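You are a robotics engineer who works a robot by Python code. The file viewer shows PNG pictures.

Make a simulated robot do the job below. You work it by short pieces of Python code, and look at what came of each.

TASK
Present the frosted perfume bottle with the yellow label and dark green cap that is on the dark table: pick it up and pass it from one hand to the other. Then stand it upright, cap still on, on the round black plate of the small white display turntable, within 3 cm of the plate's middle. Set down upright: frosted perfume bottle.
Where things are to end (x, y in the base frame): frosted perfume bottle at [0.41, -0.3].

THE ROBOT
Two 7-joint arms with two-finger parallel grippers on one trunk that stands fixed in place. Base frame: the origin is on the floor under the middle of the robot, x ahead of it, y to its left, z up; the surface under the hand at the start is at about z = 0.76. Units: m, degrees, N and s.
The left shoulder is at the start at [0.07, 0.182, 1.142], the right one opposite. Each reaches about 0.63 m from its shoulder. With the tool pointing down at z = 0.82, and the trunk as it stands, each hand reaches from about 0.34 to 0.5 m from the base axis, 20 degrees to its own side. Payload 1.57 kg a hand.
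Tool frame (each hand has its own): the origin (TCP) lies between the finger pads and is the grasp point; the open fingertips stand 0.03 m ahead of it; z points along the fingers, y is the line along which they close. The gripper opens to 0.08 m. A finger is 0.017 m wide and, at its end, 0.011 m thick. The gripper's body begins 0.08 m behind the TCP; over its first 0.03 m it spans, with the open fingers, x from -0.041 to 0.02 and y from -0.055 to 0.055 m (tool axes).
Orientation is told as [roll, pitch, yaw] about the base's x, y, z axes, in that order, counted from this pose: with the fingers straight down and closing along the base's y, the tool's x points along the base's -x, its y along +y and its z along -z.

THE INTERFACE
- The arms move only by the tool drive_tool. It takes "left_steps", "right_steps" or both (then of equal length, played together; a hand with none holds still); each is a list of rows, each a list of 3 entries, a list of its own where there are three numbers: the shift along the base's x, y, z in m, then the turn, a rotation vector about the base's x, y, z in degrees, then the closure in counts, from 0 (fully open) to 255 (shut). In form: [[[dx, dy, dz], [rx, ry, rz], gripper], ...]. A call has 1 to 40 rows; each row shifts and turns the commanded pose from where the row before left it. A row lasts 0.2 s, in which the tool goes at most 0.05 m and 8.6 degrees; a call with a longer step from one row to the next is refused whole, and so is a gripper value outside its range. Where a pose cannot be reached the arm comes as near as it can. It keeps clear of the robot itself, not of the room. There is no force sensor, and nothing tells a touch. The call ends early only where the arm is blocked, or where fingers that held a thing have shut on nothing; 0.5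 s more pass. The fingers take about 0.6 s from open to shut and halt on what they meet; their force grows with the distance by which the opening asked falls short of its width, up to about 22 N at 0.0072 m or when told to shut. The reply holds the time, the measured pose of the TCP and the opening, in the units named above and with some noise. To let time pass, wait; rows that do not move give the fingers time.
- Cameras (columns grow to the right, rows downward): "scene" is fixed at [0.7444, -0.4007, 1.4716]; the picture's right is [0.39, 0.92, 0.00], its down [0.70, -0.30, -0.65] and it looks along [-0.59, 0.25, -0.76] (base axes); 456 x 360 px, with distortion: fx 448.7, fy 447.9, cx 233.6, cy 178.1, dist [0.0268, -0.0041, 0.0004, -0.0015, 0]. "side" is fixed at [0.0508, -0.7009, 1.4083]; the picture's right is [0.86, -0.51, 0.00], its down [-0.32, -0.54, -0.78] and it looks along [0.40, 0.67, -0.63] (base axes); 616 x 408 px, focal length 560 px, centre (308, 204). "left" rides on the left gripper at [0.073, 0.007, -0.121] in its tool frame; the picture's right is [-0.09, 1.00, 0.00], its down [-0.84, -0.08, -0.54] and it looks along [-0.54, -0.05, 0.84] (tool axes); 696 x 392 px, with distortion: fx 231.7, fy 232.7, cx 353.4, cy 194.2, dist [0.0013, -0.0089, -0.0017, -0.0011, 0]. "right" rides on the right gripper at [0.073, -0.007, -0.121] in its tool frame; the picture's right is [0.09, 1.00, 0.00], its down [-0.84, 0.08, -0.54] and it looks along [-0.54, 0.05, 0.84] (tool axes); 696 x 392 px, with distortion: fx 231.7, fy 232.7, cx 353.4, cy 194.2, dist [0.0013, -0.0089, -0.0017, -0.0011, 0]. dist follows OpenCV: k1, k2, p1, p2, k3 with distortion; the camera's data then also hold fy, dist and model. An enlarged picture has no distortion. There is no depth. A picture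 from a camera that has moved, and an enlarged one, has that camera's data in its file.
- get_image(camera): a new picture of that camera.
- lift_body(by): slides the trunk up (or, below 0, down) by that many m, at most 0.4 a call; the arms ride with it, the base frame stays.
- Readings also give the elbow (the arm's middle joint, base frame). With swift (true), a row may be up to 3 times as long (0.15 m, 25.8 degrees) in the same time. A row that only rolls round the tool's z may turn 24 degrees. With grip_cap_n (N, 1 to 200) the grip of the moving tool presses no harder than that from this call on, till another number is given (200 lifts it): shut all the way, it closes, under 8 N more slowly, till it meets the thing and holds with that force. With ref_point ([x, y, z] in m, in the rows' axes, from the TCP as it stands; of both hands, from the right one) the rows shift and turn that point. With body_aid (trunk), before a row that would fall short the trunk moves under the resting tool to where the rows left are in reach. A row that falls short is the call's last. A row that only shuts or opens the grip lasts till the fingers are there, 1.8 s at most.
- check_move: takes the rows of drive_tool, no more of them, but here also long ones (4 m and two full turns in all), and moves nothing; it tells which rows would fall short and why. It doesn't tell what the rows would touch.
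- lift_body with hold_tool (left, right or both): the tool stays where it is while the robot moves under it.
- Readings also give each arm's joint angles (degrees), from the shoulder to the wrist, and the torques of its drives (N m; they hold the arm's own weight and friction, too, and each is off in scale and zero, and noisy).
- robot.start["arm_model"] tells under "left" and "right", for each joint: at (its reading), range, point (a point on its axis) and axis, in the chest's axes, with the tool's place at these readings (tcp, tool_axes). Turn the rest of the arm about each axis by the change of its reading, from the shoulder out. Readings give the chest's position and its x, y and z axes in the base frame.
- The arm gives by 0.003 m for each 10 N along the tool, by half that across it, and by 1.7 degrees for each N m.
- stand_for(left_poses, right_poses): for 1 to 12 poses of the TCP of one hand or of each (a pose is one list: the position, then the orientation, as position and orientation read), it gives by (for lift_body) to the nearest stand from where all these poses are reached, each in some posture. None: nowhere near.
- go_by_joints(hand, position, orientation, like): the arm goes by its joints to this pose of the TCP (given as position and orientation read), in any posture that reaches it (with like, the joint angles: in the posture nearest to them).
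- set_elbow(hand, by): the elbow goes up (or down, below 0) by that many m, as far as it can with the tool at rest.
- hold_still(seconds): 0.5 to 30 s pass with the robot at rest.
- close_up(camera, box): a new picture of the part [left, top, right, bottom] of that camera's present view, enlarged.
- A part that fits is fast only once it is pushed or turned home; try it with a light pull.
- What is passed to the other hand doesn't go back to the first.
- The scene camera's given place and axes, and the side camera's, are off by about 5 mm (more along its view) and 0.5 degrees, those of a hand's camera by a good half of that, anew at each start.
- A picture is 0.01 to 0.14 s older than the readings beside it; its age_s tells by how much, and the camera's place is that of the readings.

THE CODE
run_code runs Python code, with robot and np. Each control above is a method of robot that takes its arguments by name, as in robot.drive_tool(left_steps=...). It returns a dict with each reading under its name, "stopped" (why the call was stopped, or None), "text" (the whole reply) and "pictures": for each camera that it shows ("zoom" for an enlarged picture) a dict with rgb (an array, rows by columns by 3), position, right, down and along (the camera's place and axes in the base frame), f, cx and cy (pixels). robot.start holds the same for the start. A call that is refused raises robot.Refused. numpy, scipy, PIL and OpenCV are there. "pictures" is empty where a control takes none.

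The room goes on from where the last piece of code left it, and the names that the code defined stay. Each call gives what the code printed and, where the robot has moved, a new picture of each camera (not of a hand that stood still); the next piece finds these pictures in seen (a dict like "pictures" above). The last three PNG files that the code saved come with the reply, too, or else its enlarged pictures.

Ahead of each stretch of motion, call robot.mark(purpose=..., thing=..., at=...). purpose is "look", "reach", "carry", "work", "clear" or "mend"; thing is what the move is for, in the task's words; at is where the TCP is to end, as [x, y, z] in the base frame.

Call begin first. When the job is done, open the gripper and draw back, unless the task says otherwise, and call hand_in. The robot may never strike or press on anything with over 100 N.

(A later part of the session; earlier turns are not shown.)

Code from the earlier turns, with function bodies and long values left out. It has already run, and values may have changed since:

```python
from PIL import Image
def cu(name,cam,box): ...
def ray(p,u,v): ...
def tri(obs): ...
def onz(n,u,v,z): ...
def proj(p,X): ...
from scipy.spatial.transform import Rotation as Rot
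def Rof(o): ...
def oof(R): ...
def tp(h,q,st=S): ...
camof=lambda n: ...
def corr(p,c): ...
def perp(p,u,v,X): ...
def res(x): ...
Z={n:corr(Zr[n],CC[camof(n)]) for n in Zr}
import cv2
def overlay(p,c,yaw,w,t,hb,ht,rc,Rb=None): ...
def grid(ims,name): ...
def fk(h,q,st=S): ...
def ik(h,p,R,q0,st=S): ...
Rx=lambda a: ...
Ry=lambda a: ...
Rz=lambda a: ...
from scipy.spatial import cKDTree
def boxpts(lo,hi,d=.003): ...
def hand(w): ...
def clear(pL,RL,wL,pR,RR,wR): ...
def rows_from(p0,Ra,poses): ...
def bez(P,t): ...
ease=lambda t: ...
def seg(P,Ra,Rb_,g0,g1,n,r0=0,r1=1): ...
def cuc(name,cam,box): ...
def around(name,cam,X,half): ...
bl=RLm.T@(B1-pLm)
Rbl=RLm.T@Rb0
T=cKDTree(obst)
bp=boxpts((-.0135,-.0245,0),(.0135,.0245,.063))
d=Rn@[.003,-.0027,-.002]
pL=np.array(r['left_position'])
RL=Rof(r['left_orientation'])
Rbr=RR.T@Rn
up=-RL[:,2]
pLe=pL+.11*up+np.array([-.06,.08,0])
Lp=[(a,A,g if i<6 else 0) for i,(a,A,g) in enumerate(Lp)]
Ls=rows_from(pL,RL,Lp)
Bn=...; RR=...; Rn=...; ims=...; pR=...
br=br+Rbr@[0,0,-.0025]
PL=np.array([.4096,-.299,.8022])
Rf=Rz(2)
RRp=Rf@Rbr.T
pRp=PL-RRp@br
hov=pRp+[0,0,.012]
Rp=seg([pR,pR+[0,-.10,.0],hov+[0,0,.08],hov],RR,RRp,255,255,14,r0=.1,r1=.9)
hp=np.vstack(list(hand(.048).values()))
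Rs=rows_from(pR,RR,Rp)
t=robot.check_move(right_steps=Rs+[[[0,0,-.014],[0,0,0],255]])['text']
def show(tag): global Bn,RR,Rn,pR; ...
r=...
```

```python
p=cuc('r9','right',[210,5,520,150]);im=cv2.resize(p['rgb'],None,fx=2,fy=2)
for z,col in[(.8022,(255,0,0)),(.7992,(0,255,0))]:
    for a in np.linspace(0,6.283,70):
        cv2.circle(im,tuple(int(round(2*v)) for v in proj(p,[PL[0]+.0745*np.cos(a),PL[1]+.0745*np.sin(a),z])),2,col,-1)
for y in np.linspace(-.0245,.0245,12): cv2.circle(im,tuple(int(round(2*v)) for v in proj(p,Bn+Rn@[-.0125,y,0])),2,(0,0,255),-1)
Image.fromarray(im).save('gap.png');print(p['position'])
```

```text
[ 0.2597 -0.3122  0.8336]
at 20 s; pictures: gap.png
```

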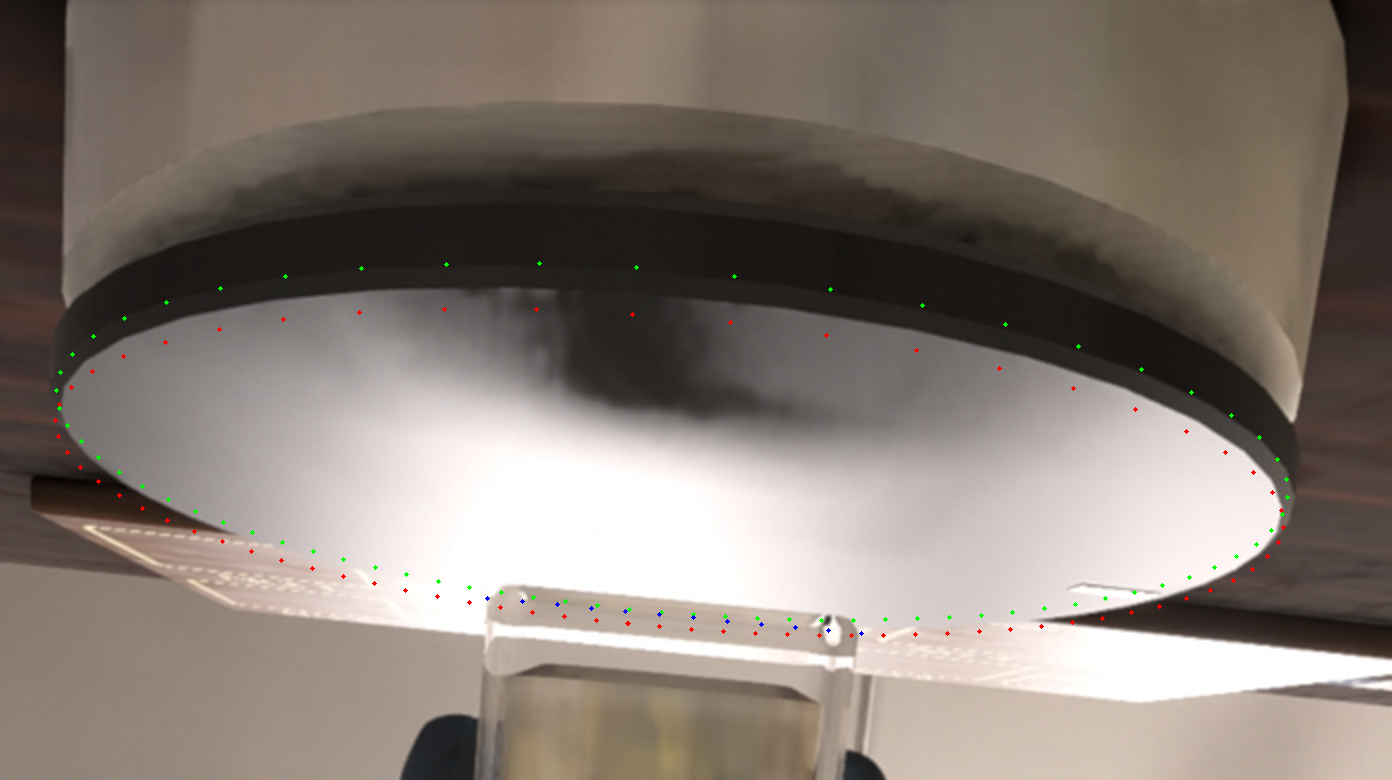

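```python
r=robot.drive_tool(right_steps=[[[0,-.0015,-.0055],[0,0,0],255],[[0,0,-.0037],[0,0,0],255],[[0,0,-.002],[0,0,0],255]]);print(r['text']);show('10')
Image.fromarray(cuc('r11','right',[260,40,460,170])['rgb']).save('gap.png')
```

```text
time_s: 21.0
left_position: [0.3484, 0.0325, 1.0521]
left_orientation: [-0.2, 18.0, 127.9]
left_gripper_width: 0.0799
left_joint angles: [115.7, 31.8, -90.5, 109.9, -73.3, 78.8, 27.5]
left_joint torques: [5.86, -0.3, 3.18, -1.23, -0.14, -0.17, -0.01]
left_elbow: [0.2498, 0.2779, 1.226]
right_position: [0.4014, -0.301, 0.8378]
right_orientation: [-0.3, -64.8, 2.5]
right_gripper_width: 0.0483
right_joint angles: [-18.5, 66.7, -25.7, 107.9, -46.9, -26.2, 109.8]
right_joint torques: [1.96, 2.51, 3.55, 2.24, -0.39, -0.24, -0.04]
right_elbow: [0.0615, -0.3772, 1.0435]
right joints allow a turn about the tool's z of: [230.0, -300.0]
trunk travel left (down, up): [-0.779, 0.161]
chest position: [0.0034, -0.0012, 1.1426]
chest axes: [[1.0, 0.0, -0.0022], [0.0, 1.0, 0.0013], [0.0022, -0.0013, 1.0]]
bottle base [ 0.4104 -0.3007  0.8026] [-0.0406 -0.0004  1.9761]
at 21 s; pictures: scene, right, side, ov.png, gap.png
```

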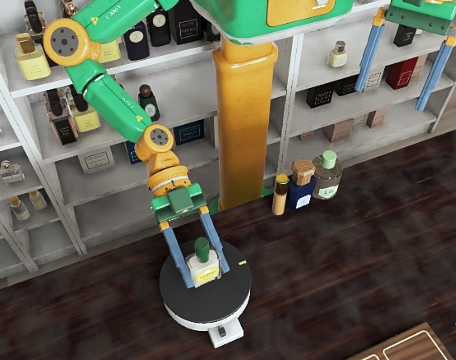

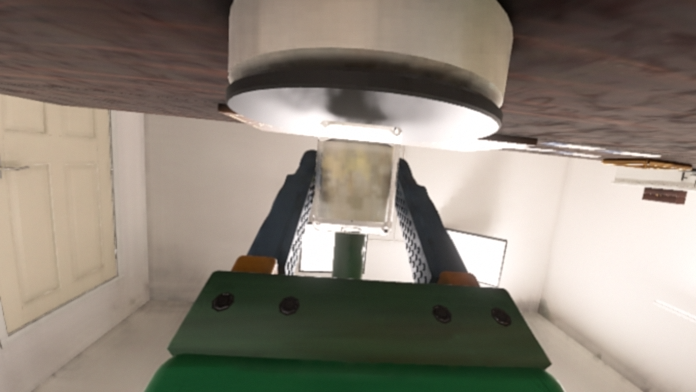

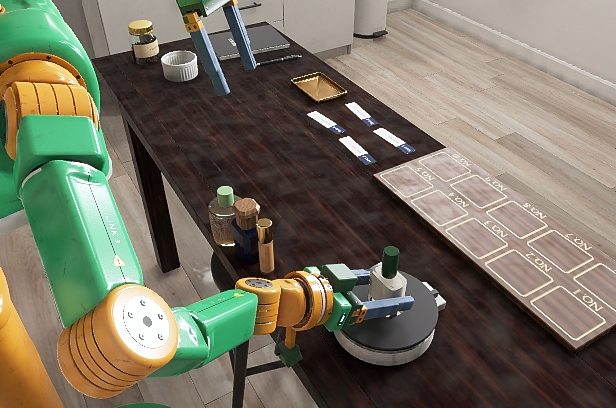

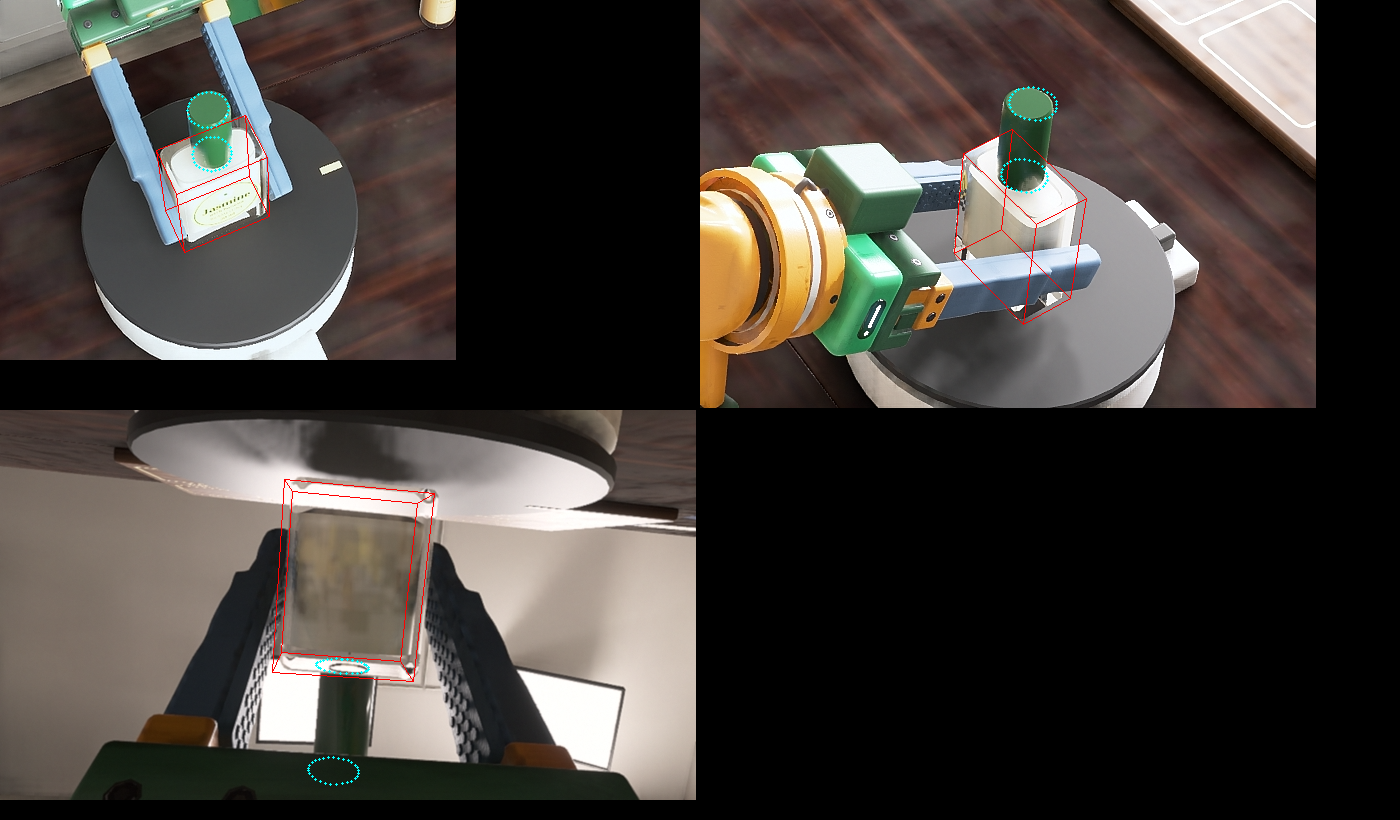

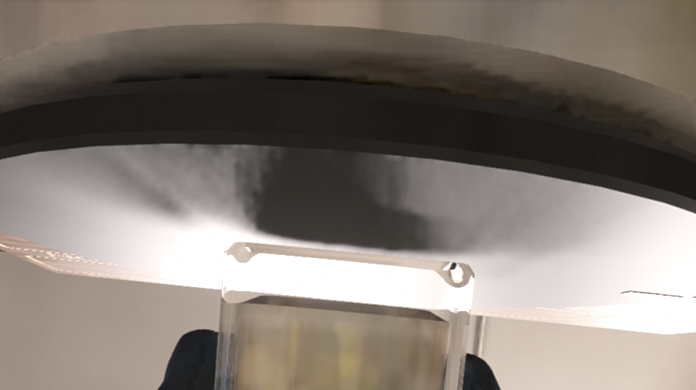

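```python
p1=pR+[0,0,-.001];bk=-RR[:,2];pe=p1+np.array([-.09,-.025,.075])
Rp=[(p1,RR,255),(p1,RR,0)]+seg([p1,p1+.05*bk,p1+.085*bk,pe],RR,RR,0,0,7)
print([round(float(cKDTree(bp@Rn.T+Bn).query(np.vstack(list(hand(.08).values()))@A.T+a)[0].min()),3) for a,A,_ in Rp])
Rs=rows_from(pR,RR,Rp);t=robot.check_move(right_steps=Rs)['text'];print(t)
if t.startswith('every row'):
    robot.mark(purpose='clear',thing='frosted perfume bottle',at=pe.tolist())
    r=robot.drive_tool(right_steps=Rs);print(r['text'])
    grid([overlay(cuc('sc12','scene',[140,210,280,355]),Bn,0,.049,.027,.064,.106,.0098,Rn),overlay(cuc('sd12','side',[310,230,470,375]),Bn,0,.049,.027,.064,.106,.0098,Rn),cuc('sc13','scene',[230,140,350,240])['rgb'],Z['sc1']['rgb']],'ov.png')
```

```text
[0.015, 0.015, 0.015, 0.015, 0.019, 0.032, 0.046, 0.059, 0.068]
every row is in reach
time_s: 23.4
left_position: [0.3482, 0.0335, 1.0536]
left_orientation: [-0.2, 17.9, 127.9]
left_gripper_width: 0.0799
left_joint angles: [115.4, 31.7, -90.8, 110.0, -73.7, 78.4, 27.7]
left_joint torques: [5.94, -0.08, 3.42, -1.0, -0.13, -0.17, -0.02]
left_elbow: [0.2504, 0.279, 1.2278]
right_position: [0.3107, -0.3268, 0.9149]
right_orientation: [-0.3, -64.8, 2.5]
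right_gripper_width: 0.08
right_joint angles: [-42.1, 118.1, -45.8, 132.3, -65.9, -74.0, 158.5]
right_joint torques: [1.1, 1.7, 1.13, 0.39, -0.2, -0.53, -0.03]
right_elbow: [0.1394, -0.3839, 1.1977]
right joints allow a turn about the tool's z of: [10.0, -340.0]
trunk travel left (down, up): [-0.779, 0.161]
chest position: [0.0029, -0.0009, 1.1443]
chest axes: [[1.0, 0.0, -0.0019], [0.0, 1.0, 0.0011], [0.0019, -0.0011, 1.0]]
at 23 s; pictures: scene, right, side, ov.png
```

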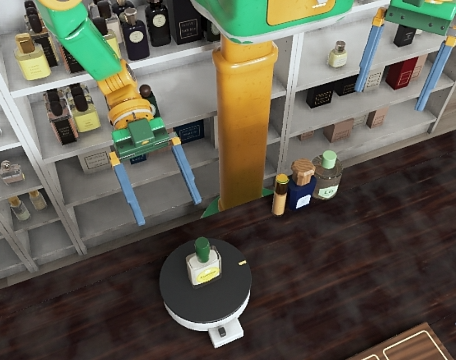

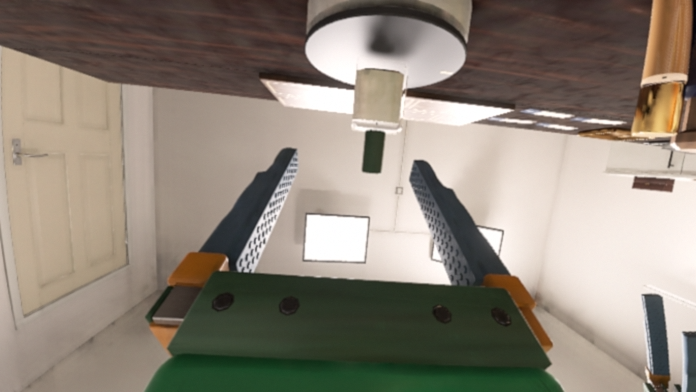

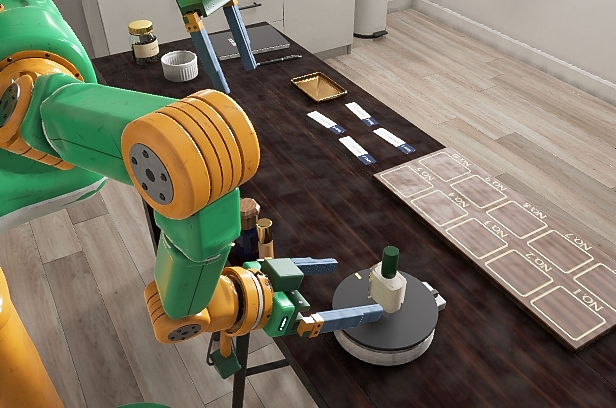

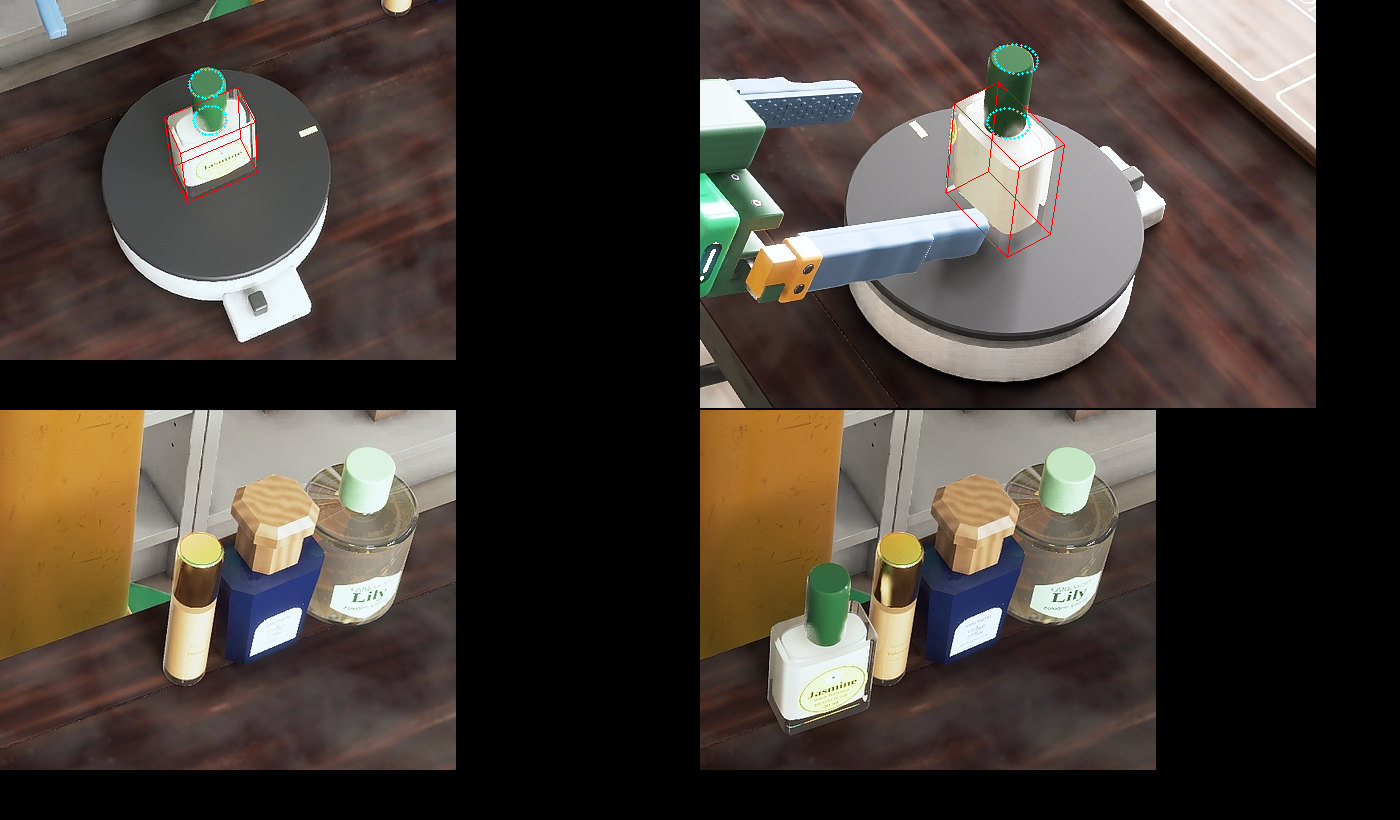

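Request:
hand_in()

```text
Handed in.
```

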